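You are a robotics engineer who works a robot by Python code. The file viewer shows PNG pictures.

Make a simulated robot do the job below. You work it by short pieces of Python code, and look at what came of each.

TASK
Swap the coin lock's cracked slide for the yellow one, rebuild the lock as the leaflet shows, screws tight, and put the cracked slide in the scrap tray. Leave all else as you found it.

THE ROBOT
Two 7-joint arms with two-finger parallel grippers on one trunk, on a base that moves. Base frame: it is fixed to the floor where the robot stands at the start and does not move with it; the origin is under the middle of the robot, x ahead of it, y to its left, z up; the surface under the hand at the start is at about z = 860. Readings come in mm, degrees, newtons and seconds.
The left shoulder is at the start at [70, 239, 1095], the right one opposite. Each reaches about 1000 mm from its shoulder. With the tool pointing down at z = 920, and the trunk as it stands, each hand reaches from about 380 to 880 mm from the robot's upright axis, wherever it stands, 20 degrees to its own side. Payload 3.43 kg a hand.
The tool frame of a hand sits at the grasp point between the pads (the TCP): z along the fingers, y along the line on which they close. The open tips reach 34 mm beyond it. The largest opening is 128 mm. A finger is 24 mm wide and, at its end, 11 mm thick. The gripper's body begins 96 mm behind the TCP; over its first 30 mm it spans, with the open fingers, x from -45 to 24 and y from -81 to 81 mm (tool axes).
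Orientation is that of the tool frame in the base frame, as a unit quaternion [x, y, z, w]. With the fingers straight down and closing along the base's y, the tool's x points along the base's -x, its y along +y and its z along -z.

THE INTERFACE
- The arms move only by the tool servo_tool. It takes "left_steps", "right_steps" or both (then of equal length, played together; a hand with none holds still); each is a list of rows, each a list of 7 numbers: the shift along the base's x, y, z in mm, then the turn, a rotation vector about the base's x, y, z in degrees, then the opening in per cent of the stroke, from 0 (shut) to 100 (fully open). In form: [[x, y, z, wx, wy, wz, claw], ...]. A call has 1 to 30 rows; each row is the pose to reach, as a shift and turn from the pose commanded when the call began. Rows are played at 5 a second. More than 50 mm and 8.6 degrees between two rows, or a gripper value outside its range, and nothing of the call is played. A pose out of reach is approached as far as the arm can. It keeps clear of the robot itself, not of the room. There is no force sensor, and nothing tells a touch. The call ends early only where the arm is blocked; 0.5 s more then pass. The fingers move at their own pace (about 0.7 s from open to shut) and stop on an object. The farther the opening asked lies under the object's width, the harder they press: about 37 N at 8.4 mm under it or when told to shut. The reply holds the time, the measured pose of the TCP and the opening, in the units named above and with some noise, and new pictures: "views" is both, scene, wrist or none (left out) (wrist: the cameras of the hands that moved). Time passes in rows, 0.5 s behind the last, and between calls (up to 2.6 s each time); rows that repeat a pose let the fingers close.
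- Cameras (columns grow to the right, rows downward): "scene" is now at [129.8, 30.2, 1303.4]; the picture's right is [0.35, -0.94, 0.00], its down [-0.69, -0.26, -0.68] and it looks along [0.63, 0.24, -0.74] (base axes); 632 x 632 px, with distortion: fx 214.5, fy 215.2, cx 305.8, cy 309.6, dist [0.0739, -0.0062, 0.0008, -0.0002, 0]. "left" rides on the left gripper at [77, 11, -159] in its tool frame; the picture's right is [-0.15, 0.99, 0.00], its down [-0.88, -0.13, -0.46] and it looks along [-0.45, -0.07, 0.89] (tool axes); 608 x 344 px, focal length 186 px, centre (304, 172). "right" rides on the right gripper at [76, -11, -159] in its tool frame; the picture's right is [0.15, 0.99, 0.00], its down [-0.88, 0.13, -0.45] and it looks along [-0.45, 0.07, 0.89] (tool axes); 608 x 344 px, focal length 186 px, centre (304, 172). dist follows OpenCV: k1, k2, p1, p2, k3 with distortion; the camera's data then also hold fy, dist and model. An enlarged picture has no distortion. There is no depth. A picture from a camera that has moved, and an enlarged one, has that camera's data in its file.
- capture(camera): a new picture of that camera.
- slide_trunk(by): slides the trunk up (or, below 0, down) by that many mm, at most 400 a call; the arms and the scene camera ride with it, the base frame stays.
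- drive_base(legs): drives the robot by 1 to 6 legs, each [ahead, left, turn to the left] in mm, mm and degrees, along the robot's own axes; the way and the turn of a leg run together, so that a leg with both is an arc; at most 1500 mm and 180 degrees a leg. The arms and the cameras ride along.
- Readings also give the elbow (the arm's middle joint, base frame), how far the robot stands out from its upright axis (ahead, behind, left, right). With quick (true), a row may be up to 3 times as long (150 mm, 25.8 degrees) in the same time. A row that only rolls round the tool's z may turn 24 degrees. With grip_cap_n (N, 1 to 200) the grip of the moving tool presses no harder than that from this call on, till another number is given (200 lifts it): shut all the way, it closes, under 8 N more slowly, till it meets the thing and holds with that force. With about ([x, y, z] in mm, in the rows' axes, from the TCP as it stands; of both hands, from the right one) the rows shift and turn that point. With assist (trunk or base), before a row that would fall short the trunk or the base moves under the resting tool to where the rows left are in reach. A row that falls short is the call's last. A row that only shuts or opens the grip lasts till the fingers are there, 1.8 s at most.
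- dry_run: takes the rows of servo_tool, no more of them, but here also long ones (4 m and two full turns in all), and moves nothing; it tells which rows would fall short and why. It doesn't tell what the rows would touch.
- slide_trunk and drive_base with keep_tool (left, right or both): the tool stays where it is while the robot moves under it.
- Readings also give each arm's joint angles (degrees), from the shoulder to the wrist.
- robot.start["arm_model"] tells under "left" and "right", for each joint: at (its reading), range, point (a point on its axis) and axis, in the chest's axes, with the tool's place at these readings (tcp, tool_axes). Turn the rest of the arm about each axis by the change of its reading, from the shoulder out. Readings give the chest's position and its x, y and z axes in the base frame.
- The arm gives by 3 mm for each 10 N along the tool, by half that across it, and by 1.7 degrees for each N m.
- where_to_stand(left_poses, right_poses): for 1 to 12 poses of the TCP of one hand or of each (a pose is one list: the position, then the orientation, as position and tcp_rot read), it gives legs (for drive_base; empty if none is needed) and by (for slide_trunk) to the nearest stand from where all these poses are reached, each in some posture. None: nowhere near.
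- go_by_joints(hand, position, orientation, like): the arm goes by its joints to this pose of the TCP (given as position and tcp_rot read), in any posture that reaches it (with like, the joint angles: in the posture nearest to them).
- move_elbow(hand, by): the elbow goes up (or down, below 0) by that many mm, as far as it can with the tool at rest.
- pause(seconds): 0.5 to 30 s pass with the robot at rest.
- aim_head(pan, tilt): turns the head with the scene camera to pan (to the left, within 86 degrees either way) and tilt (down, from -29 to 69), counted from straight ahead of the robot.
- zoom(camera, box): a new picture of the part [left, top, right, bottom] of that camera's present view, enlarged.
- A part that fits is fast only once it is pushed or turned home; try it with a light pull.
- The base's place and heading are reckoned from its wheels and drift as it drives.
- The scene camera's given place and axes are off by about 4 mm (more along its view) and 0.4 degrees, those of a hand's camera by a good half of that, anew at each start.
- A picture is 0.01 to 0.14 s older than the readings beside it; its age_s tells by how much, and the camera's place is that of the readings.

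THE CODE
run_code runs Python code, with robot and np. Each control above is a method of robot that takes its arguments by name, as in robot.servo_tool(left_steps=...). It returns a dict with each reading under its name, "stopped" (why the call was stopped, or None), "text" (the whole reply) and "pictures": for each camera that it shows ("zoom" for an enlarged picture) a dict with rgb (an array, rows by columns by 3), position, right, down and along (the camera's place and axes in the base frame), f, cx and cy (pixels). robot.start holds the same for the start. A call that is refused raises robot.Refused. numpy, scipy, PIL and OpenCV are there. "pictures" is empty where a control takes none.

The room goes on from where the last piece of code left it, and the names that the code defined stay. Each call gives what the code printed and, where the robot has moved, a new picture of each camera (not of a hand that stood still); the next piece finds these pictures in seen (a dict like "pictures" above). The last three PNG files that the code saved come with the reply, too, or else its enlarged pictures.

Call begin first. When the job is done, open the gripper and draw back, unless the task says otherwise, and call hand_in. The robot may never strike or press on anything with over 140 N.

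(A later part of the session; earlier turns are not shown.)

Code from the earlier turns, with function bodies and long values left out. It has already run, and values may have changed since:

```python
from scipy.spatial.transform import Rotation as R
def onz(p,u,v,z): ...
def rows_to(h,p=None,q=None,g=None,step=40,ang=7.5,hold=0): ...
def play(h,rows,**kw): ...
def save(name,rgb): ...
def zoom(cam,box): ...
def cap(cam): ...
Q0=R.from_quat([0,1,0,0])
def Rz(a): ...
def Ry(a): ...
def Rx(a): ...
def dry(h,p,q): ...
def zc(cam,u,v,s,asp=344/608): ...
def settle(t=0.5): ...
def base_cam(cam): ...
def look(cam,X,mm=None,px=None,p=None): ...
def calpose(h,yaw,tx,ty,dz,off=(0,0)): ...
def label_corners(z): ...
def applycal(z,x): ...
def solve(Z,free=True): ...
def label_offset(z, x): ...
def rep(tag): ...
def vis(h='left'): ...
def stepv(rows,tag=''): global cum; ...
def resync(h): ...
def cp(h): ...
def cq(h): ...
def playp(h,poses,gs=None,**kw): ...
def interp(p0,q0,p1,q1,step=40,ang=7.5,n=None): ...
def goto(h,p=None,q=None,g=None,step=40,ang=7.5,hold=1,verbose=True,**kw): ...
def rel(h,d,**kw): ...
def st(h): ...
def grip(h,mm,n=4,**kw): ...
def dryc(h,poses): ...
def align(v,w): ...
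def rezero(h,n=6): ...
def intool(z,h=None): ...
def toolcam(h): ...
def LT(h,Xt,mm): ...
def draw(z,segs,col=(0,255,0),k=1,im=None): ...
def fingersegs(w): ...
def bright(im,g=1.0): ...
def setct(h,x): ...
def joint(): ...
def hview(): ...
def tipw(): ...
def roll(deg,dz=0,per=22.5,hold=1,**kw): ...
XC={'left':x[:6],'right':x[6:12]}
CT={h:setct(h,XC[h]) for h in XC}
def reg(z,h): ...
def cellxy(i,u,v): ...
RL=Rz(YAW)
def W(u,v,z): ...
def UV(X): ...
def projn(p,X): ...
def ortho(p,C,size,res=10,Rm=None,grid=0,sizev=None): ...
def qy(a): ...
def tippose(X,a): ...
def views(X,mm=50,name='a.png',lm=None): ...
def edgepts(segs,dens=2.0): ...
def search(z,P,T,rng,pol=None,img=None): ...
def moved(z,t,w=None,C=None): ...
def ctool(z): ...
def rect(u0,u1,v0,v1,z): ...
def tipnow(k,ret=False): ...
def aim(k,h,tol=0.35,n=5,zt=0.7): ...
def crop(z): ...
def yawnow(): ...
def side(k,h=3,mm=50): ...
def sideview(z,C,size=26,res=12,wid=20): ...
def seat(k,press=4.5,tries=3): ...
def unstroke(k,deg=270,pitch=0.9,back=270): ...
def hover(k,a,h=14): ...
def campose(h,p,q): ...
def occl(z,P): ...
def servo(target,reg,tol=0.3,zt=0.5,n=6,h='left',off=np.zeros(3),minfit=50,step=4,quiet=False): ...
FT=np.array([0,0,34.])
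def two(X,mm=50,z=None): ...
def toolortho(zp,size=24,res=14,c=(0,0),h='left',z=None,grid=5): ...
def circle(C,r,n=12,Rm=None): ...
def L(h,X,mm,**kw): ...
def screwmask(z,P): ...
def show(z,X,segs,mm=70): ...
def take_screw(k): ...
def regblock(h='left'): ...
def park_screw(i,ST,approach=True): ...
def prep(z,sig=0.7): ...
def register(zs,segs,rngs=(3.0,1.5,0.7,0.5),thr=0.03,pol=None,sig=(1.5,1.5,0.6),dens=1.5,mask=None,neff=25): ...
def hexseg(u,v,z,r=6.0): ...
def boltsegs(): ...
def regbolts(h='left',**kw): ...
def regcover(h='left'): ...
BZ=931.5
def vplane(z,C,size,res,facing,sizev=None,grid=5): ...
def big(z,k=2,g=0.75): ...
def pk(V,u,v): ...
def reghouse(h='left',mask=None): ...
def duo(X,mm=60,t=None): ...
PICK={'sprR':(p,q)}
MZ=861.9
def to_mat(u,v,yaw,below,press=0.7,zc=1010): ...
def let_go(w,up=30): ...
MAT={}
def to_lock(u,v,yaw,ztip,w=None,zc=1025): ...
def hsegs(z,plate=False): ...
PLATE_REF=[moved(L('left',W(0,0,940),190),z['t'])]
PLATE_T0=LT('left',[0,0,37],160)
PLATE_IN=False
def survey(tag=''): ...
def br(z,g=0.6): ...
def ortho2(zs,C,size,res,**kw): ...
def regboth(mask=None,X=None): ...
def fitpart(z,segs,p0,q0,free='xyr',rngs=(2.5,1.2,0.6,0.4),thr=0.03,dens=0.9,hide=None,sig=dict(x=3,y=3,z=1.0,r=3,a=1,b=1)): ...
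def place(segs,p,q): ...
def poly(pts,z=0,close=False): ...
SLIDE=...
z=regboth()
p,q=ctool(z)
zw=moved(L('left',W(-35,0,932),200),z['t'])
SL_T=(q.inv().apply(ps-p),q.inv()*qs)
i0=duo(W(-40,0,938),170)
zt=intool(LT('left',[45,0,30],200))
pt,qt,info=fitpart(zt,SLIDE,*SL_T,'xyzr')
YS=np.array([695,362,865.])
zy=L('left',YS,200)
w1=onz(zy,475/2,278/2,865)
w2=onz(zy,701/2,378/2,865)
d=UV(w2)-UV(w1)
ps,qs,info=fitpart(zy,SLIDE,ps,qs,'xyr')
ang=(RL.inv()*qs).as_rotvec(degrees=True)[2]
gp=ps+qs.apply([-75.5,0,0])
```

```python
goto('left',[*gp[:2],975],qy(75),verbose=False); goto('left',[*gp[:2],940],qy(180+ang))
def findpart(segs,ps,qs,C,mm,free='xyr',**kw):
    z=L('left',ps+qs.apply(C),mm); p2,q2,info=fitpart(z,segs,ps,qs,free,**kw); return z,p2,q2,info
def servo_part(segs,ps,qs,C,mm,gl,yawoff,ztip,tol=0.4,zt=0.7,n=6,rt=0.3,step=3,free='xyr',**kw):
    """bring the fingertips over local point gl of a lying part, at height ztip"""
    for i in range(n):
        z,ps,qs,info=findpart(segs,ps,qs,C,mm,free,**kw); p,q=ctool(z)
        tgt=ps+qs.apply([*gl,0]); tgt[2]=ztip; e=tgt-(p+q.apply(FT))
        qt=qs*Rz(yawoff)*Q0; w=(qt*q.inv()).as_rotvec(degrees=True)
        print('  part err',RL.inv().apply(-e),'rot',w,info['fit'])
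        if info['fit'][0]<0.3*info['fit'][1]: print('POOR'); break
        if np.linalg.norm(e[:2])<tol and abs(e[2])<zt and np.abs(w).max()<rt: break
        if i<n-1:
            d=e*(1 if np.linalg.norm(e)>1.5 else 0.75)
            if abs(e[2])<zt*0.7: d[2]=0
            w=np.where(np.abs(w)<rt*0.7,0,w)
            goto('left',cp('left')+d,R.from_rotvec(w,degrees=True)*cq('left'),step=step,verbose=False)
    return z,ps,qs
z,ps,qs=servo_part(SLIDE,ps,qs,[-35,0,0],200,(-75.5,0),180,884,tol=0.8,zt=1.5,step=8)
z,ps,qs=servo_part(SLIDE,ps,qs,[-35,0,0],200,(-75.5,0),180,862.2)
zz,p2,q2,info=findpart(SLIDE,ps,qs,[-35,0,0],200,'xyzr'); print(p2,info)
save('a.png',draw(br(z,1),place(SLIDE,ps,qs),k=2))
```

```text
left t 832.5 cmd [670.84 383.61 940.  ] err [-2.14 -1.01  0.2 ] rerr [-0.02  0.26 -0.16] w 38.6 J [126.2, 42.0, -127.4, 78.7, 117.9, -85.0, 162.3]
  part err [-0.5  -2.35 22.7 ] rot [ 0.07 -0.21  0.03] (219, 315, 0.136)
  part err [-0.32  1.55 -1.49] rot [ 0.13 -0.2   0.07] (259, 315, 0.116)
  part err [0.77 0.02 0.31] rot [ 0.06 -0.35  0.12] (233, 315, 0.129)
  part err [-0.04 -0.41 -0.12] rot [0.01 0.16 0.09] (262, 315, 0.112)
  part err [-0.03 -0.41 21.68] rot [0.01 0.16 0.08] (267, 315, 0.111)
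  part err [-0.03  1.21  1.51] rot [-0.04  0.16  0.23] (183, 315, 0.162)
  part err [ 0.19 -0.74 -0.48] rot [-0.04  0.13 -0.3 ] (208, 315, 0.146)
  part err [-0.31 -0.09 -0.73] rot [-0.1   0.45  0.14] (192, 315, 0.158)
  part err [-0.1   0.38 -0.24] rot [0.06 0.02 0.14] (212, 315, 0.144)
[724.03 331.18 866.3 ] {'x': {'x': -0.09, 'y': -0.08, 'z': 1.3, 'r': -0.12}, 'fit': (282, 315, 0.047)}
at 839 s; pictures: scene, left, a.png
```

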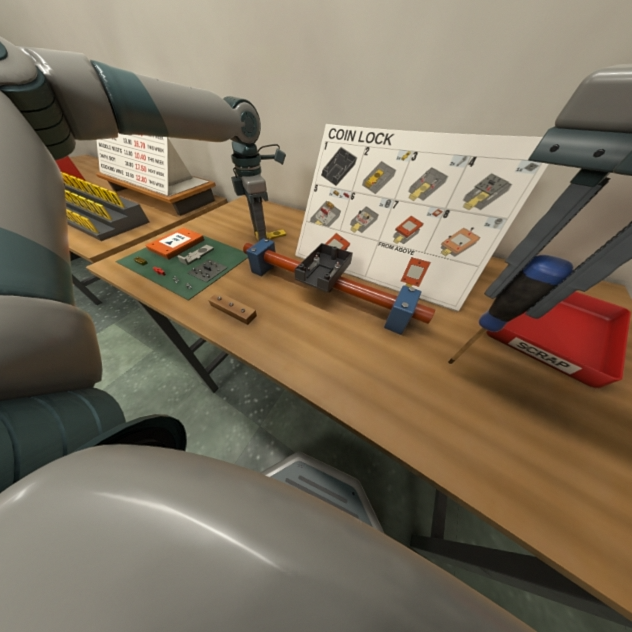

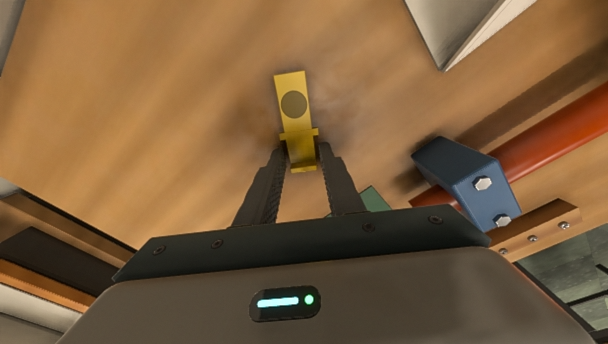

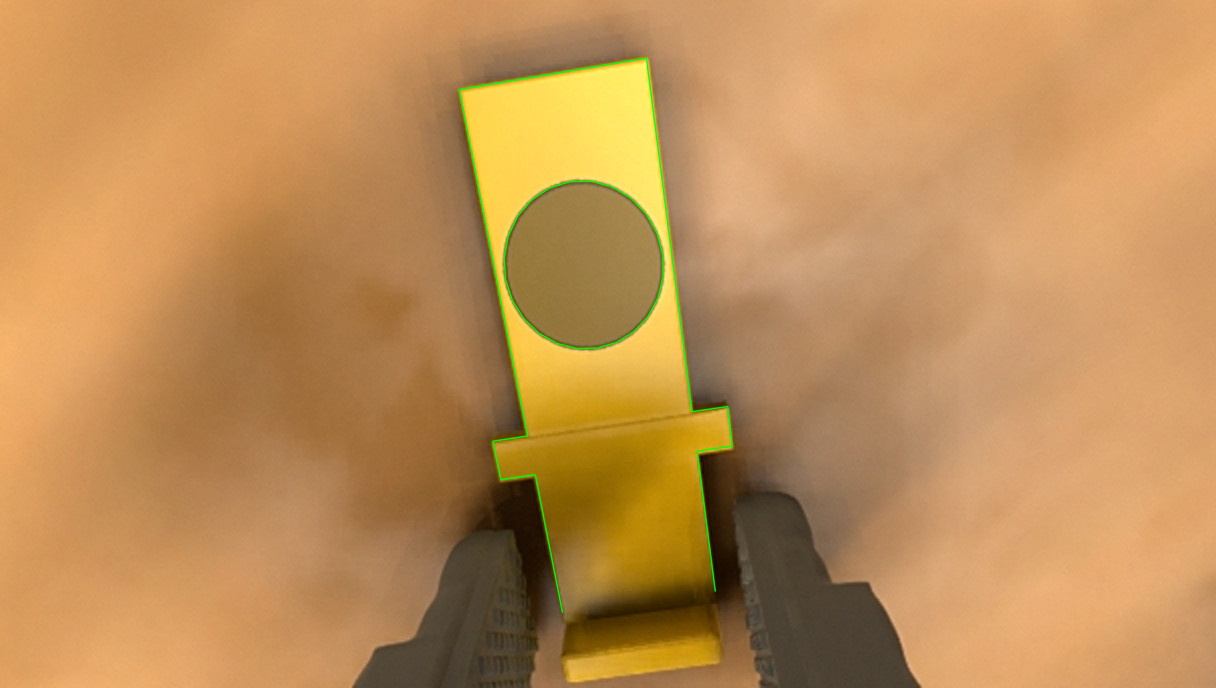

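```python
grip('left',0,n=7,grip_cap_n=25); st('left')
rel('left',[0,0,10],step=2.5,verbose=False); rel('left',[0,0,90],step=15,verbose=False)
def slide_in_hand():
    zt=intool(LT('left',[45,0,30],200)); pt,qt,info=fitpart(zt,SLIDE,*SL_T,'xyzr'); print('slide in hand',pt,info); return pt,qt
YT=slide_in_hand()
goto('left',W(-20,290,1030),qy(60),step=25,verbose=False)
goto('left',q=qy(-50),verbose=False); goto('left',W(-60,200,1030),qy(-140),step=25,verbose=False)
goto('left',W(-75,0,1025),qy(-180),step=25)
YT=slide_in_hand()
def slidemask(z,P):
    p,q=ctool(z); Pt=q.inv().apply(P-p); c=CT['left'][0]
    Q=c+(Pt-c)*((YT[0][2]-c[2])/(Pt[:,2]-c[2]))[:,None]
    return (np.abs(Q[:,1])<22)&(Q[:,0]<84)&(Pt[:,2]>YT[0][2])
def slide_servo(u,ztop,tol=0.3,zt=0.7,n=6,step=2.5,rt=0.2):
    for i in range(n):
        z=regboth(mask=slidemask); p,q=ctool(z); ps=p+q.apply(YT[0]); qs=q*YT[1]
        c=ps+qs.apply([-50,0,0]); e=W(u-50,0,ztop)-c; w=(RL*qs.inv()).as_rotvec(degrees=True)
        print('  slide err',RL.inv().apply(-e),'rot',RL.inv().apply(w),z['fit'])
        if np.linalg.norm(e[:2])<tol and abs(e[2])<zt and abs(w[2])<rt and np.abs(w).max()<0.5: break
        if i<n-1:
            d=e*(1 if np.linalg.norm(e)>1.5 else 0.75)
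            if abs(e[2])<zt*0.7: d[2]=0
            w=np.where(np.abs(w)<np.array([0.35,0.35,rt*0.7]),0,w*0.8); Rw=R.from_rotvec(w,degrees=True)
            d=d+(Rw.apply(p-c)-(p-c))
            goto('left',cp('left')+d,Rw*cq('left'),step=step,verbose=False)
    return z
z=slide_servo(0.6,962,step=8)
save('a.png',duo(W(-40,0,950),170))
```

```text
left t 840.5 cmd [671.34 384.13 896.14] err [-1.84  1.47  0.06] rerr [-0.06  0.26 -0.23] w 27.2 J [123.1, 43.3, -128.4, 81.3, 115.7, -80.3, 163.3]
slide in hand [75.92 -0.5  29.81] {'x': {'x': 0.2, 'y': 0.15, 'z': 0.01, 'r': -0.17}, 'fit': (235, 275, 0.069)}
left t 855.4 cmd [ 430.64  138.19 1025.  ] err [-1.44  0.91 -0.1 ] rerr [-0.33  0.15 -0.11] w 27.2 J [120.7, 36.5, -84.3, 120.0, 123.6, -97.2, -103.7]
slide in hand [76.27 -0.44 28.43] {'x': {'x': 0.55, 'y': 0.2, 'z': -1.37, 'r': -0.16}, 'fit': (237, 275, 0.051)}
  slide err [-1.21 -1.05 33.59] rot [ 0.39  0.3  -0.13] (352, 551, 0.139)
  slide err [ 0.78 -0.55  1.16] rot [-0.17  0.37 -0.18] (357, 578, 0.139)
  slide err [ 0.68 -0.19 -0.13] rot [ 0.11 -0.29 -0.17] (350, 577, 0.157)
  slide err [0.4  0.09 0.1 ] rot [ 0.12 -0.29 -0.21] (345, 577, 0.152)
  slide err [-0.93  0.07  0.02] rot [ 0.04 -0.16  0.25] (334, 559, 0.147)
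  slide err [-0.01  0.55  0.31] rot [ 0.16 -0.29  0.38] (334, 574, 0.151)
at 859 s; pictures: scene, left, a.png
```

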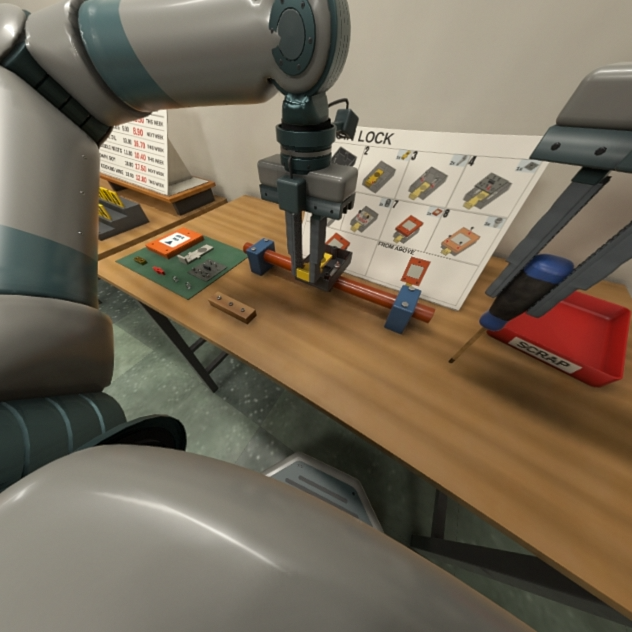

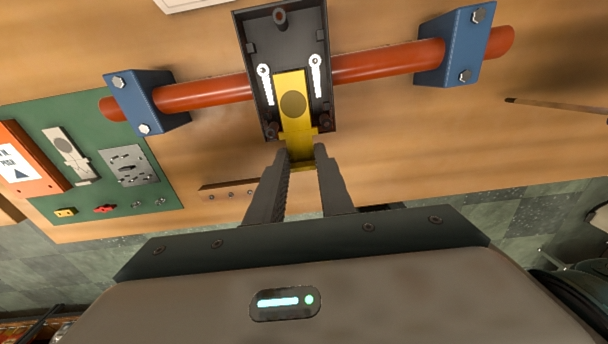

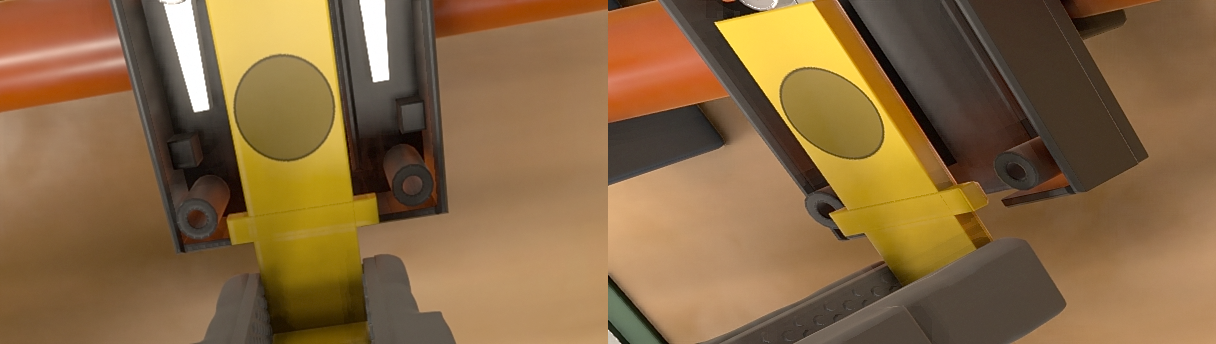

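```python
def regright(mask=None,plate=None):
    zs=[L('right',W(0,0,948),250),L('right',W(0,-180,BZ),135)]
    return register(zs,hsegs(zs[0],PLATE_IN if plate is None else plate)+boltsegs(),dens=0.9,rngs=(3,1.5,0.6,0.4),sig=(1.5,1.5,1.0),mask=mask)
def fit2(zs,segs,p0,q0,free,rngs=(2,1,0.6,0.4),hide=None,thr=0.03,sig=dict(x=3,y=3,z=3,r=3,a=2,b=2)):
    P0,T0,I0=edgepts(segs,0.9); x=np.zeros(len(free))
    def pose(x):
        d=dict(zip(free,x)); return p0+np.array([d.get(k,0) for k in 'xyz']), q0*R.from_rotvec([d.get('a',0),d.get('b',0),d.get('r',0)],degrees=True)
    D=[]
    for j,z in enumerate(zs):
        prep(z); Pw=p0+q0.apply(P0); keep=~occl(z,Pw)
        if hide is not None: keep&=~hide(j,P0)
        D.append((z,P0[keep],T0[keep],z['f']/((Pw.mean(0)-z['position'])@z['along'])))
    Pm=np.diag([1/sig[k]**2 for k in free])
    for rg in rngs:
        p,q=pose(x); M=[]
        for z,P,T,sc in D:
            m,n,g=search(z,p+q.apply(P),q.apply(T),max(2,rg*sc)); ok=g>thr; M.append((z,P[ok],m[ok],n[ok],sc))
        def f(x):
            p,q=pose(x); return np.concatenate([((projn(z,p+q.apply(P))-m)*n).sum(1)/sc for z,P,m,n,sc in M])
        k=min(1,50/len(f(x)))
        for it in range(6):
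            r=f(x); J=np.stack([(f(x+0.01*e)-r)/0.01 for e in np.eye(len(x))],1); w=k/0.15**2/(1+(r/(0.35*rg))**2)
            x=x-np.linalg.solve(J.T@(J*w[:,None])+Pm,J.T@(w*r)+Pm@x)
    r=np.abs(f(x)); p,q=pose(x)
    return p,q,dict(x=dict(zip(free,x.round(2).tolist())),fit=(int((r<0.2).sum()),len(r),round(float(np.median(r)),3)))
z=regboth(mask=slidemask); p,q=ctool(z); zr=regright(); print(zr['t'],zr['fit'])
zl2=moved(L('left',W(-35,0,960),200),z['t']); zr2=moved(L('right',W(-35,0,960),170),zr['t'])
ps,qs,info=fit2([zl2,zr2],SLIDE,p+q.apply(YT[0]),q*YT[1],'xyzrb',hide=lambda j,P:(j==1)&(P[:,0]<-58))
print(info,UV(ps),(RL.inv()*qs).as_rotvec(degrees=True)); YT2=(q.inv().apply(ps-p),q.inv()*qs); print(YT2[0],YT2[0]+YT2[1].apply([-75,0,0]))
save('a.png',np.hstack([draw(zl2,place(SLIDE,ps,qs)),draw(zr2,place(SLIDE,ps,qs))]))
```

```text
[ 0.37  0.13 -0.1 ] (263, 486, 0.157)
{'x': {'x': -0.08, 'y': -0.03, 'z': -0.67, 'r': -0.05, 'b': 0.3}, 'fit': (457, 544, 0.089)} [  0.51   0.18 961.38] [-0.16  0.6  -0.43]
[76.2 -0.4 29.1] [ 1.2  -0.17 29.15]
at 859 s; pictures: a.png
```

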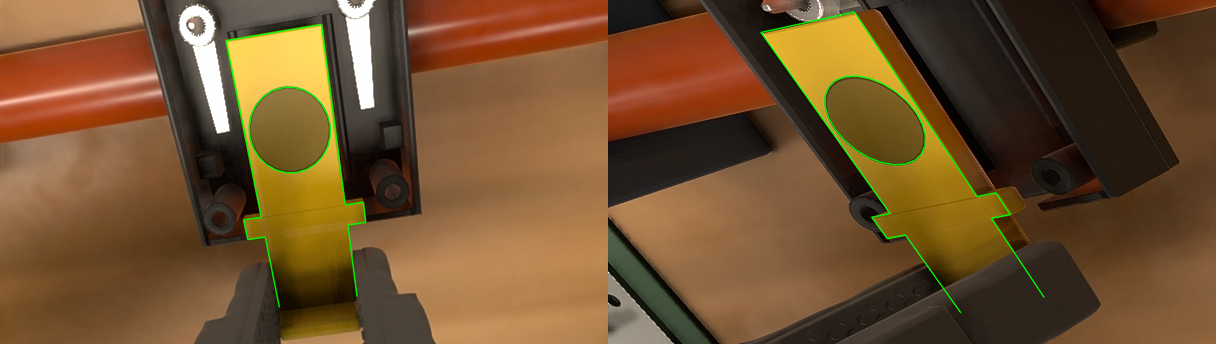

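```python
YT=YT2
z=slide_servo(0.9,957.5,tol=0.4,zt=1.0,rt=0.25,n=8)
rel('left',[0,0,-8],step=1.5,verbose=False)
z=slide_servo(0.9,949,tol=0.55,zt=1.5,rt=0.4,n=3)
rel('left',[0,0,-10],step=1.5,verbose=False)
z=slide_servo(0.0,938,tol=0.35,zt=1.0,rt=0.25,n=8)
slide_in_hand()
save('a.png',duo(W(-35,0,938),170))
```

```text
slide err [-0.39  0.55  4.4 ] rot [ 0.16 -0.6   0.43] (341, 574, 0.148)
  slide err [-0.17  0.17  0.87] rot [-0.13 -0.26 -0.11] (342, 562, 0.13)
  slide err [ 0.49 -0.63 -0.21] rot [-0.22 -0.26 -0.18] (370, 577, 0.131)
  slide err [ 0.17 -0.11 -0.02] rot [-0.07 -0.19 -0.11] (353, 568, 0.146)
  slide err [0.37 0.35 0.96] rot [-0.2  -0.25 -0.18] (343, 553, 0.132)
  slide err [ 0.59 -0.07  0.34] rot [-0.24 -0.2  -0.21] (355, 556, 0.137)
  slide err [-0.72 -0.    0.16] rot [-0.18 -0.09 -0.11] (367, 548, 0.136)
  slide err [-0.24 -0.24  0.15] rot [-0.18 -0.1  -0.13] (357, 549, 0.133)
slide in hand [76.25 -0.35 28.53] {'x': {'x': 0.54, 'y': 0.3, 'z': -1.26, 'r': -0.27}, 'fit': (247, 275, 0.058)}
at 865 s; pictures: scene, left, a.png
```

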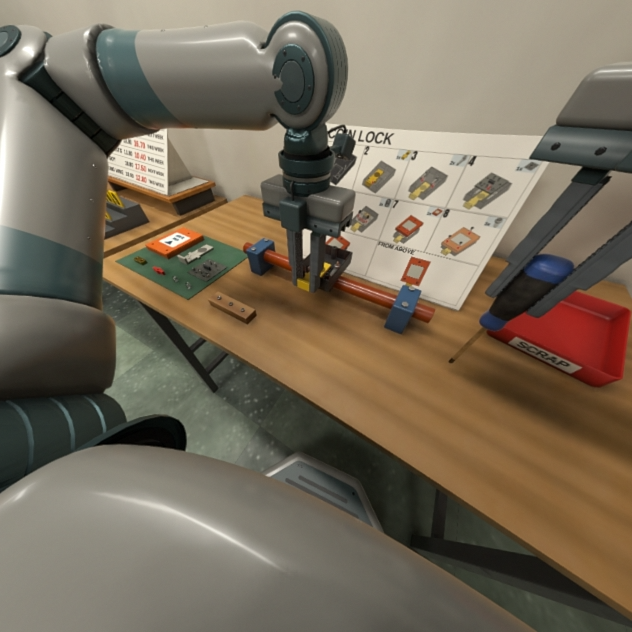

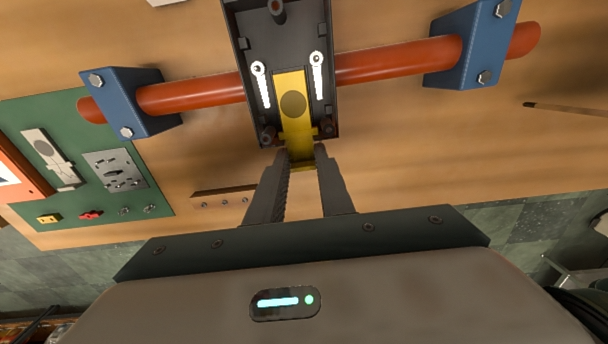

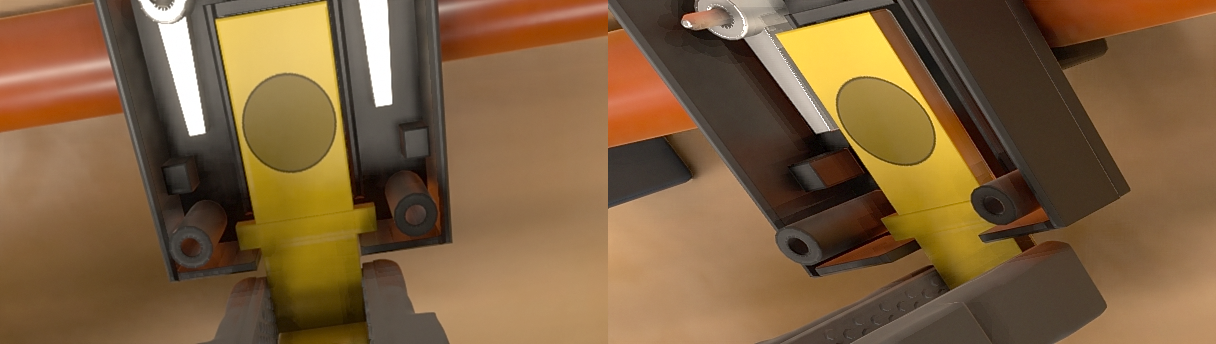

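```python
rel('left',[0,0,-3.3],step=1.0,verbose=False)
z=slide_servo(0.0,934.8,tol=0.5,zt=1.5,rt=0.4,n=2)
rel('left',[0,0,-3.0],step=1.0)
def slide_seat(mask=None,p0=None,q0=None):
    z=regboth(mask=mask); zr=regright()
    zl2=moved(L('left',W(-35,0,932),200),z['t']); zr2=moved(L('right',W(-35,0,932),170),zr['t'])
    ps,qs,info=fit2([zl2,zr2],SLIDE,W(0,0,932),RL,'xyzrb',hide=lambda j,P:(j==1)&((P[:,0]<-45)|(P[:,1]<-13)))
    print(info,UV(ps),(RL.inv()*qs).as_rotvec(degrees=True))
    return np.hstack([draw(zl2,place(SLIDE,ps,qs)),draw(zr2,place(SLIDE,ps,qs))])
save('a.png',slide_seat(slidemask))
```

```text
slide err [ 0.64 -0.42  0.91] rot [-0.17 -0.27 -0.08] (371, 544, 0.133)
  slide err [ 0.49  0.12 -0.02] rot [-0.21 -0.14 -0.18] (347, 551, 0.12)
left t 868.2 cmd [430.73 139.64 961.07] err [-1.03 -1.14  0.83] rerr [-0.11  0.27  0.23] w 27.2 J [115.6, 37.2, -87.4, 125.7, 117.1, -92.9, -101.2]
{'x': {'x': 0.41, 'y': -0.19, 'z': 0.37, 'r': 0.09, 'b': 0.18}, 'fit': (376, 433, 0.086)} [  0.44  -0.11 932.37] [0.   0.18 0.09]
at 868 s; pictures: scene, left, a.png
```

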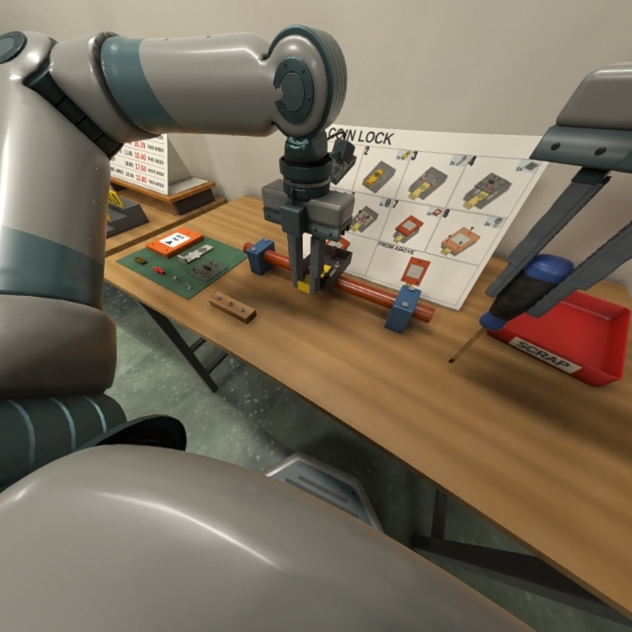

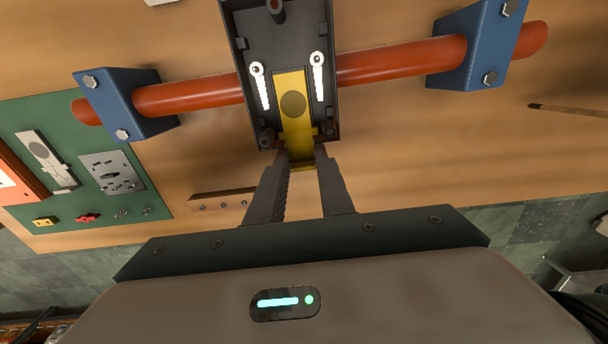

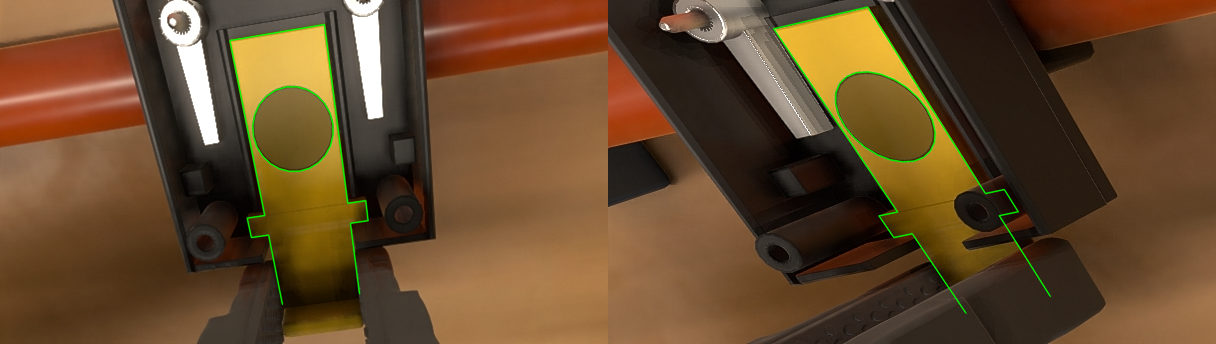

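```python
grip('left',38,n=5); rel('left',[0,0,25],step=5,verbose=False)
save('a.png',slide_seat())
PLATE=poly([(-35.5,-35),(35.6,-35),(35.6,35),(-35.5,35)],close=True)+circle([12,26,0],2.8,12)+circle([12,-26,0],2.8,12)
z0=PLATE_REF[1]; p_,q_,info=fitpart(z0,PLATE,W(0,0,940.2),RL,'xyr'); print('plate as found',UV(p_),info)
goto('left',[*cp('left')[:2],1025],step=20,verbose=False); goto('left',W(-70,120,1025),qy(-135),g=12/1.28,verbose=False)
goto('left',MAT['plate'][0]*[1,1,0]+[0,0,1000],qy(-90),verbose=False); goto('left',MAT['plate'][0]+[0,0,22],step=20)
pp=MAT['plate'][0]*[1,1,0]+[0,0,MZ+2.2]; qp=RL
z,pp,qp,info=findpart(PLATE,pp,qp,[0,10,0],170,rngs=(4,2,0.8,0.4)); print(UV(pp),info)
save('b.png',np.hstack([draw(br(z0),place(PLATE,p_,q_)),draw(br(z),place(PLATE,pp,qp))]))
```

```text
{'x': {'x': 0.35, 'y': 0.1, 'z': 0.2, 'r': 0.18, 'b': 0.13}, 'fit': (428, 473, 0.065)} [  0.33   0.16 932.2 ] [0.   0.13 0.18]
plate as found [ -0.12   0.57 940.2 ] {'x': {'x': -0.01, 'y': 0.58, 'r': -0.0}, 'fit': (145, 203, 0.044)}
left t 878.4 cmd [473.05 433.45 922.63] err [-3.45  0.05 -0.43] rerr [-0.32  0.03 -0.2 ] w 12.3 J [121.2, 72.7, -103.4, 116.3, 105.6, -100.4, -57.0]
[-90.35 296.28 864.1 ] {'x': {'x': -2.63, 'y': -1.26, 'r': 0.19}, 'fit': (149, 212, 0.045)}
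at 878 s; pictures: scene, left, a.png, b.png
```

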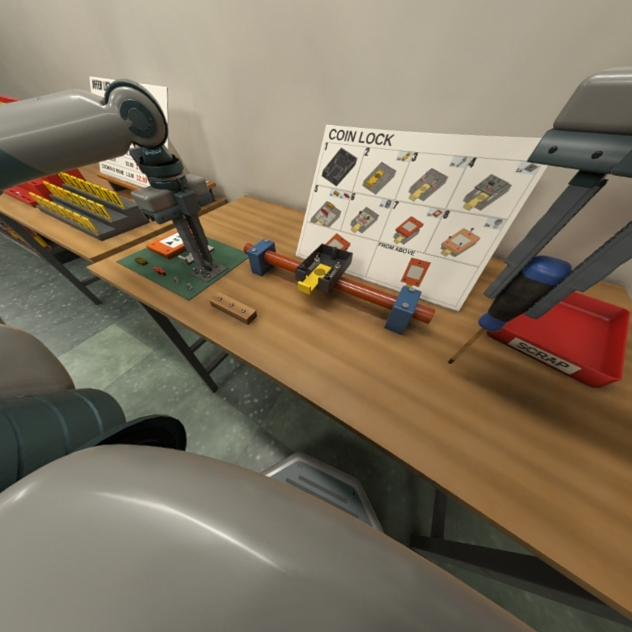

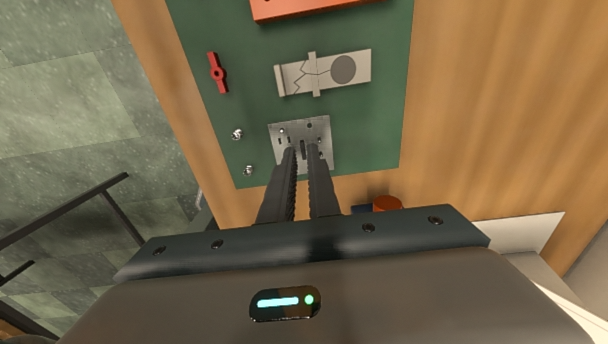

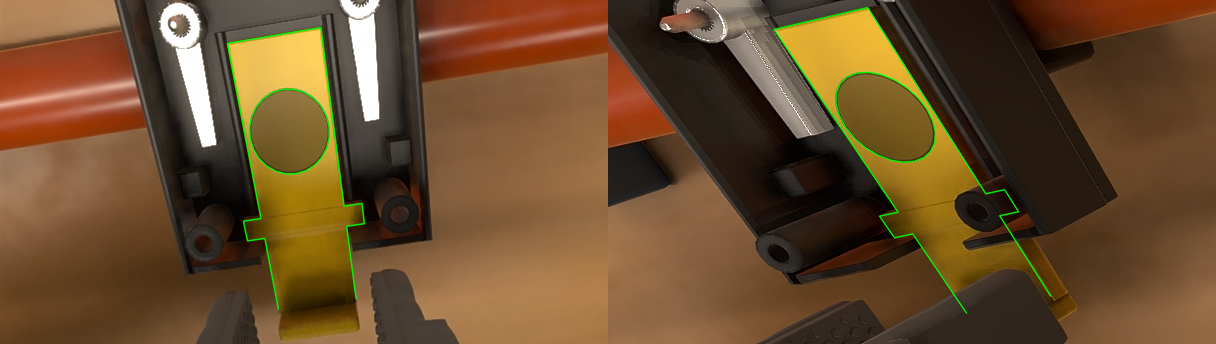

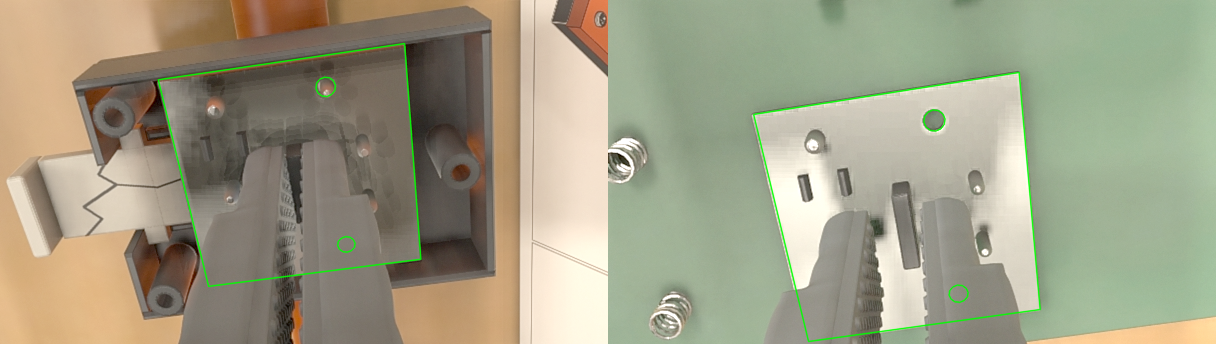

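```python
MZ=862.6; pp[2]=MZ+1.7
PLATE=poly([(35.6,35),(35.6,-35),(-35.5,-35),(-35.5,35)])+poly([(-35.5,35),(35.6,35)],z=-0.8)+circle([12,26,0],2.8,12)*2+circle([12,-26,0],2.8,12)
z,pp,qp=servo_part(PLATE,pp,qp,[0,10,0],170,(0.4,0),-90,pp[2]+15,tol=0.6,zt=1.5,step=5)
z,pp,qp=servo_part(PLATE,pp,qp,[0,10,0],170,(0.4,0),-90,pp[2]+4.5,tol=0.35,zt=0.7)
grip('left',0,n=7,grip_cap_n=20); st('left')
rel('left',[0,0,8],step=2,verbose=False); rel('left',[0,0,25],step=8,verbose=False)
QT90=(qy(-90).inv()*RL)
def inhand(segs,p0,q0,C,mm,free='xyzr',**kw):
    zt=intool(LT('left',C,mm)); pt,qt,info=fitpart(zt,segs,np.array(p0,float),q0,free,**kw); print('in hand',pt,(q0.inv()*qt).as_rotvec(degrees=True),info); return zt,pt,qt
zt,pt,qt=inhand(PLATE,[0,-0.4,38.4],QT90,[5,0,38],170)
zt0=intool(PLATE_T0); print(fitpart(zt0,PLATE,np.array([0,-0.4,37.6]),QT90,'xyzr'))
save('a.png',draw(br(zt),place(PLATE,pt,qt),k=2))
```

```text
part err [-1.03  0.6   9.26] rot [ 0.25 -0.01  0.51] (170, 221, 0.055)
  part err [ 1.7  -0.45 -0.38] rot [-0.21 -0.25 -0.  ] (199, 225, 0.106)
  part err [ 0.44 -0.29  0.06] rot [ 0.13  0.34 -0.45] (170, 223, 0.073)
  part err [-1.    0.34 -0.31] rot [ 0.18  0.36 -0.  ] (160, 214, 0.056)
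  part err [-0.36 -0.1  -1.33] rot [ 0.04 -0.39  0.03] (199, 221, 0.087)
  part err [0.61 0.21 0.08] rot [-0.13 -0.25  0.05] (166, 215, 0.067)
  part err [ 0.6   0.22 10.58] rot [-0.13 -0.25  0.05] (168, 220, 0.069)
  part err [-0.75  0.27  0.76] rot [-0.15 -0.01  0.  ] (154, 213, 0.054)
  part err [-0.58  0.45  0.26] rot [-0.15 -0.02 -0.  ] (156, 213, 0.069)
  part err [-0.03 -0.01 -0.3 ] rot [-0.13 -0.12  0.02] (186, 214, 0.099)
left t 886.0 cmd [473.3  432.52 903.23] err [-0.8   0.58 -1.43] rerr [0.11 0.02 0.06] w 4.6 J [119.0, 73.2, -103.6, 117.5, 103.5, -98.6, -56.2]
in hand [ 0.39 -0.75 37.48] [0.   0.   0.03] {'x': {'x': 0.39, 'y': -0.35, 'z': -0.92, 'r': 0.03}, 'fit': (199, 215, 0.021)}
(array([ 0.39, -0.51, 36.58]), Rotation.from_matrix(array([[-0.,  1., -0.],
                            [ 1.,  0.,  0.],
                            [ 0., -0., -1.]])), {'x': {'x': 0.39, 'y': -0.11, 'z': -1.02, 'r': -0.07}, 'fit': (177, 216, 0.024)})
at 888 s; pictures: scene, left, a.png
```

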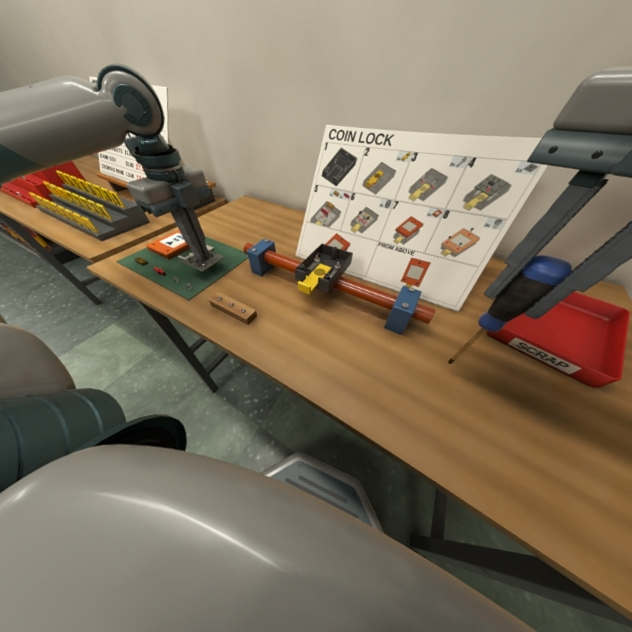

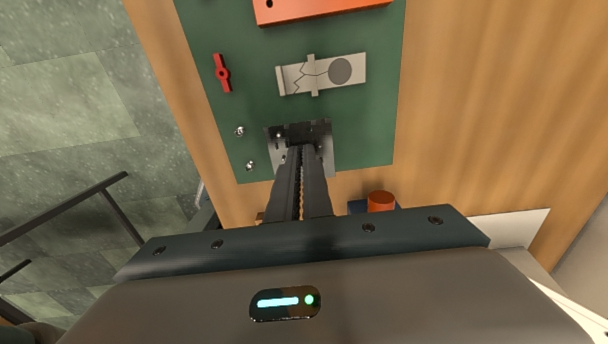

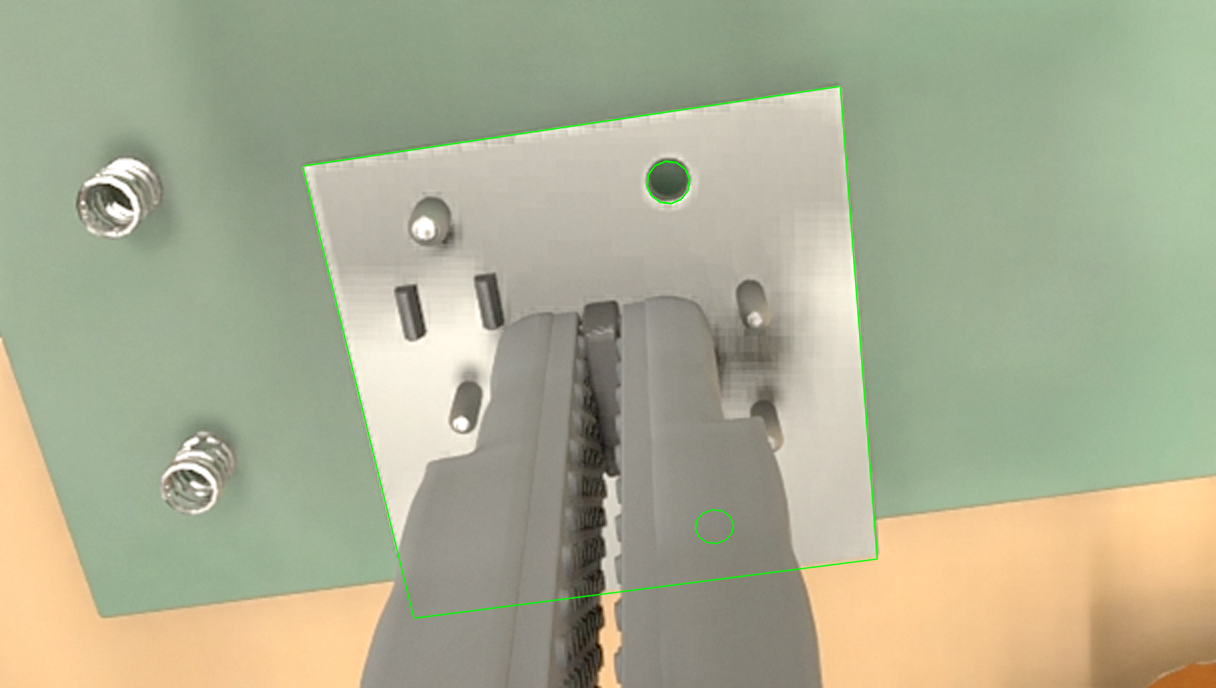

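```python
def boxmask(T,lo,hi):
    def m(z,P):
        p,q=ctool(z) if z['cam']=='left' else ctool_left_last
        pw=p+q.apply(T[0]); qw=q*T[1]; c=qw.inv().apply(z['position']-pw); D=qw.inv().apply(P-pw)-c
        t1=(np.array(lo)-c)/D; t2=(np.array(hi)-c)/D
        tn=np.minimum(t1,t2).max(1); tf=np.maximum(t1,t2).min(1); return (tn<tf)&(tn<1)&(tf>0)
    return m
def put_servo(T,u,v,zz,reg,tol=0.3,zt=0.7,n=6,step=2.5,rt=0.25,piv=np.zeros(3),quiet=False):
    global ctool_left_last
    for i in range(n):
        z=reg(); p,q=ctool(z); ctool_left_last=(p,q); qs=q*T[1]; c=p+q.apply(T[0])+qs.apply(piv)
        e=W(u,v,zz)+RL.apply(piv)-c; w=(RL*qs.inv()).as_rotvec(degrees=True)
        done=np.linalg.norm(e[:2])<tol and abs(e[2])<zt and abs(w[2])<rt and np.abs(w[:2]).max()<max(0.6,rt)
        if not quiet or done or i==n-1: print('  put err',RL.inv().apply(-e),'rot',RL.inv().apply(-w),z['fit'])
        z['e']=RL.inv().apply(-e); z['ok']=z['fit'][0]>=50
        if not z['ok']: print('POOR FIT'); break
        if done: break
        if i<n-1:
            d=e*(1 if np.linalg.norm(e)>1.5 else 0.75)
            if abs(e[2])<zt*0.7: d[2]=0
            w=np.where(np.abs(w)<np.array([0.45,0.45,rt*0.7]),0,w*0.7); Rw=R.from_rotvec(w,degrees=True)
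            d=d+(Rw.apply(p-c)-(p-c))
            goto('left',cp('left')+d,Rw*cq('left'),step=step,verbose=False)
    return z
TP=(np.array([0.0,-0.8,38.5]),QT90)
mP=boxmask(TP,(-37,-36.5,-2),(37,36.5,1))
regP=lambda: reghouse(mask=mP)
to_lock(0.8,0,-90,972)
z=put_servo(TP,0,0,958,regP,tol=0.5,zt=1.2,step=5)
z=put_servo(TP,0,0,950,regP,tol=0.3,zt=0.8,n=8)
save('a.png',duo(W(5,0,948),130)); save('b.png',draw(br(z),hsegs(z),k=2))
```

```text
put err [-0.54 -1.8   8.86] rot [ 0.14 -0.22  0.13] (168, 233, 0.146)
  put err [-0.44  1.11 -0.79] rot [ 0.17 -0.23  0.24] (190, 234, 0.071)
  put err [ 0.25  0.05 -1.07] rot [ 0.1  -0.11 -0.29] (189, 234, 0.1)
  put err [ 0.03  0.25 -0.33] rot [ 0.15 -0.11 -0.23] (187, 233, 0.122)
  put err [0.02 0.25 7.67] rot [ 0.15 -0.11 -0.23] (186, 233, 0.122)
  put err [ 0.06 -0.27  0.36] rot [ 0.21 -0.06  0.25] (189, 239, 0.085)
  put err [-0.07 -0.3   0.16] rot [ 0.21 -0.04  0.25] (194, 238, 0.09)
  put err [-0.37  0.26  0.13] rot [ 0.15 -0.14 -0.34] (185, 234, 0.099)
  put err [-0.45  0.33  0.09] rot [ 0.16 -0.13 -0.34] (183, 234, 0.093)
  put err [ 0.75  0.51 -0.09] rot [0.15 0.07 0.24] (186, 235, 0.108)
  put err [ 0.17 -0.58 -0.35] rot [ 0.05 -0.02  0.32] (195, 235, 0.083)
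  put err [0.59 0.22 0.66] rot [ 0.05  0.12 -0.28] (191, 235, 0.1)
at 900 s; pictures: scene, left, a.png, b.png
```

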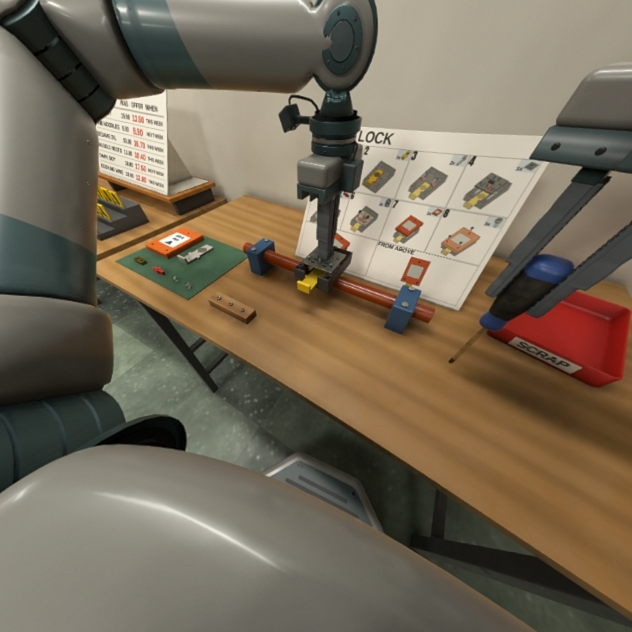

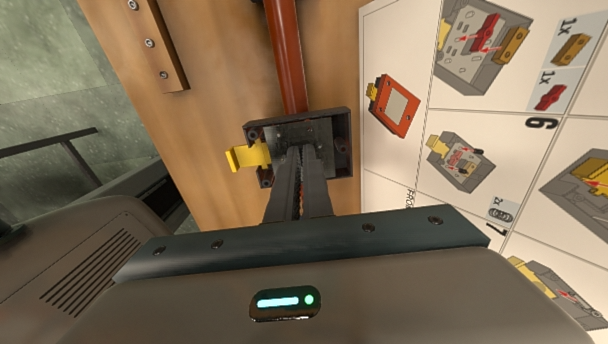

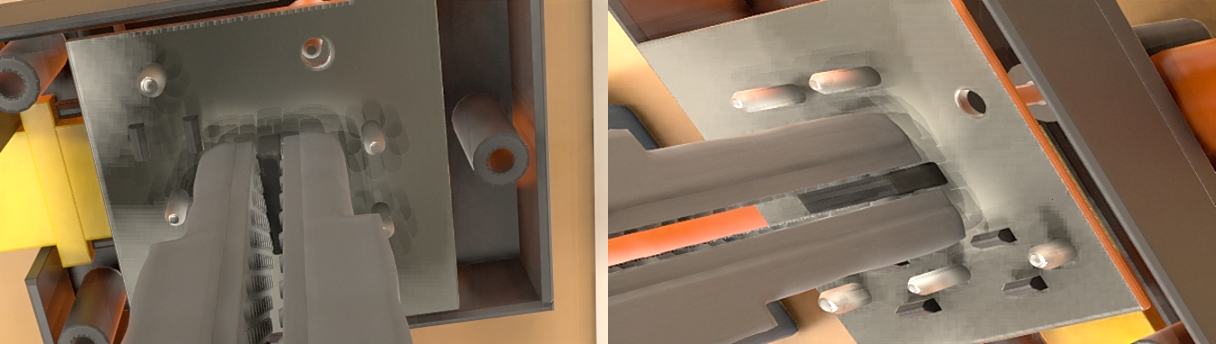

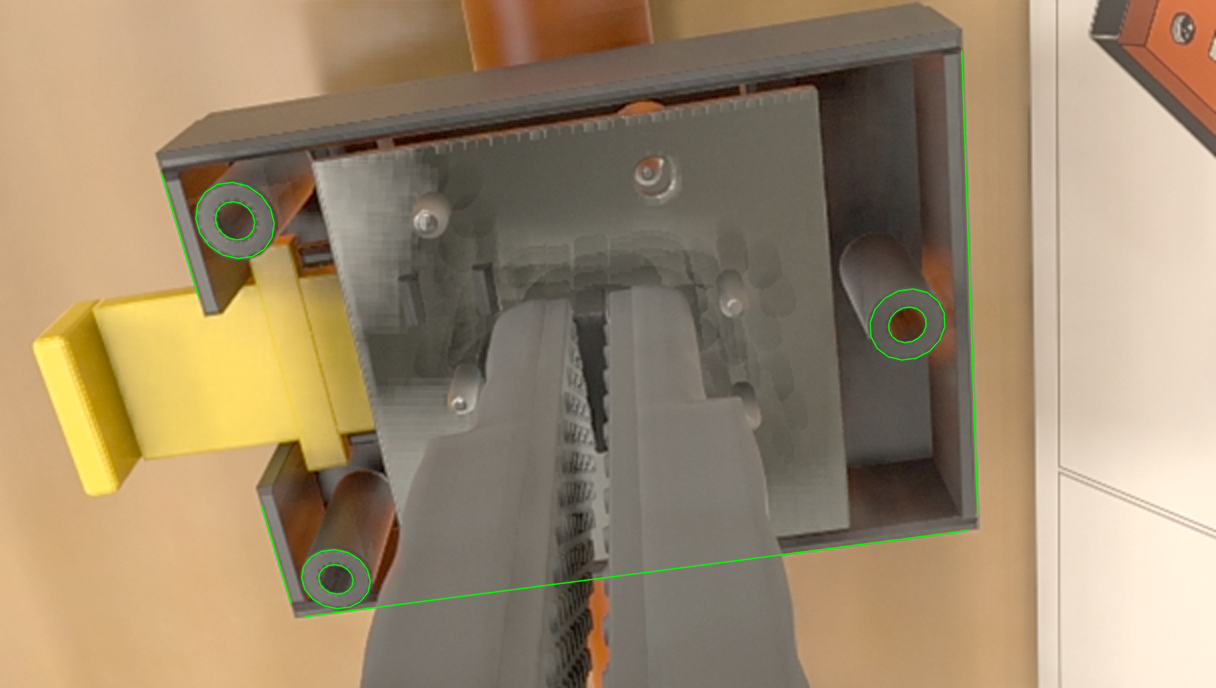

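```python
z=put_servo(TP,-0.2,0,948.8,regP,tol=0.3,zt=0.8,n=8,rt=0.45,quiet=True)
i0=duo(W(12,0,946),110)
rel('left',[0,0,-4],step=1.0,verbose=False)
z=put_servo(TP,-0.2,0,944.8,regP,tol=0.5,zt=2,n=3,rt=0.6)
i1=duo(W(12,0,946),110)
save('a.png',np.vstack([i0,i1]))
```

```text
put err [-0.26 -0.06  0.26] rot [ 0.17  0.09 -0.27] (182, 234, 0.109)
  put err [-0.29 -0.23  0.46] rot [ 0.07  0.05 -0.38] (177, 234, 0.127)
at 904 s; pictures: scene, left, a.png
```

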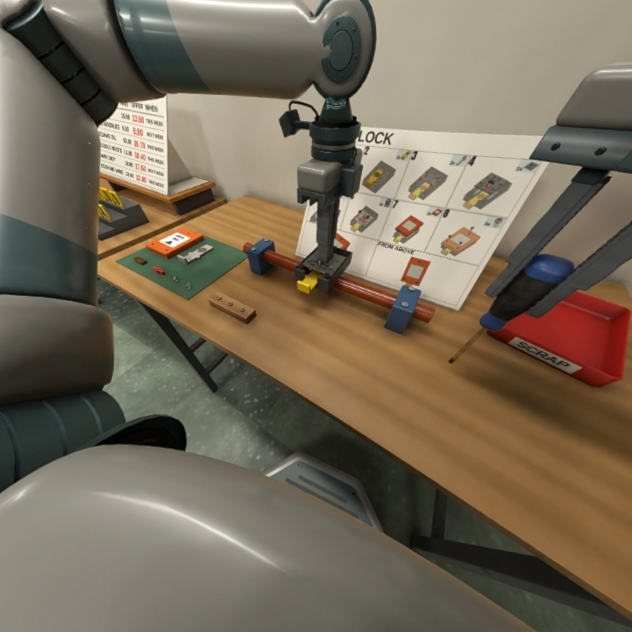

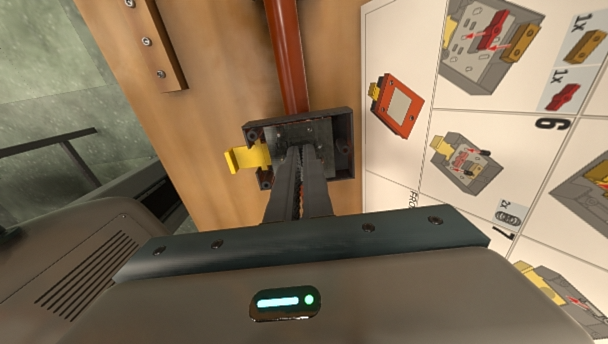

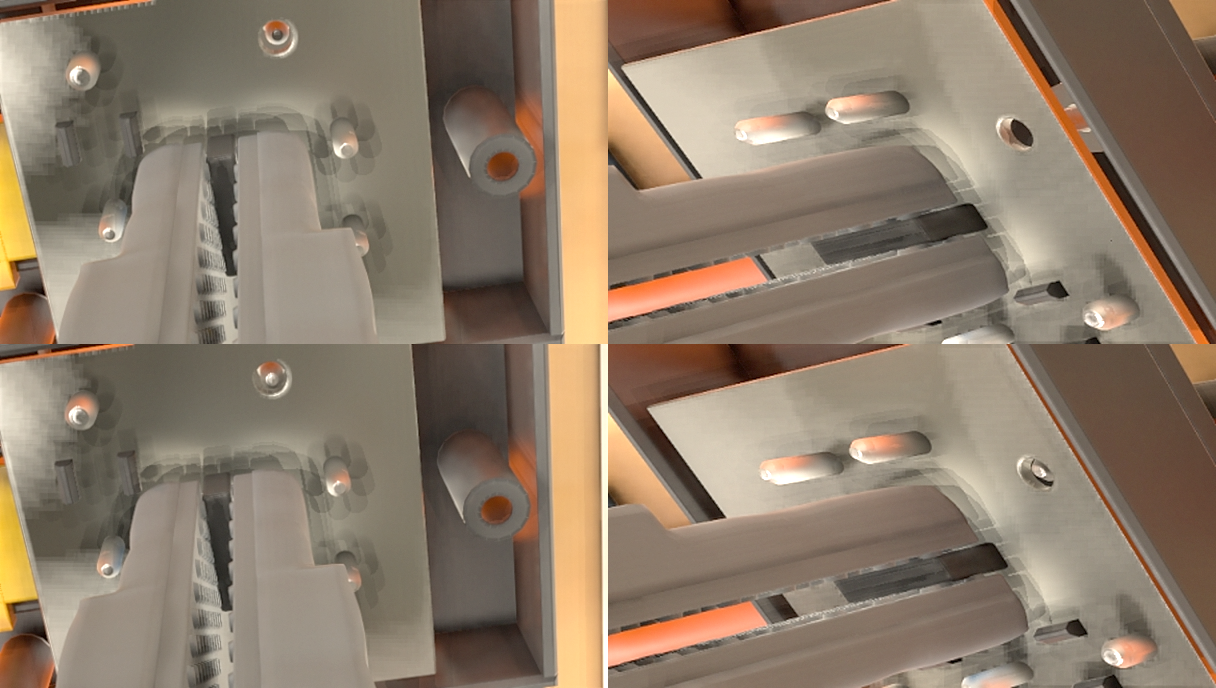

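```python
rel('left',[0.2,0,-5.8],step=1.0)
z=put_servo(TP,0,0,940.2,regP,n=1)
i0=duo(W(12,0,946),110)
grip('left',11,n=5); rel('left',[0,0,12],step=2,verbose=False); rel('left',[0,0,25],step=8,verbose=False)
PLATE_IN=True
z=reghouse(); zr=regright()
zl2=moved(L('left',W(0,5,940),170),z['t']); zr2=moved(L('right',W(10,0,940),130),zr['t'])
ps,qs,info=fit2([zl2,zr2],PLATE,W(0,0,940.2),RL,'xyzr',hide=lambda j,P:(j==1)&((P[:,1]<-28)|(P[:,0]<0))); print(UV(ps),info)
PLATE_NOW=(ps,qs)
save('a.png',np.vstack([i0,np.hstack([draw(br(zl2),place(PLATE,ps,qs)),draw(br(zr2),place(PLATE,ps,qs))])]))
```

```text
left t 905.2 cmd [505.4  124.65 979.09] err [-0.8  -1.15 -0.09] rerr [ 0.1   0.23 -0.28] w 4.6 J [122.5, 32.7, -99.4, 111.4, 118.3, -88.6, -24.9]
  put err [-0.36 -0.65 -0.59] rot [ 0.16  0.08 -0.21] (190, 235, 0.103)
[  0.73   0.2  939.77] {'x': {'x': 0.75, 'y': 0.06, 'z': -0.43, 'r': -0.18}, 'fit': (254, 375, 0.065)}
at 910 s; pictures: scene, left, a.png
```

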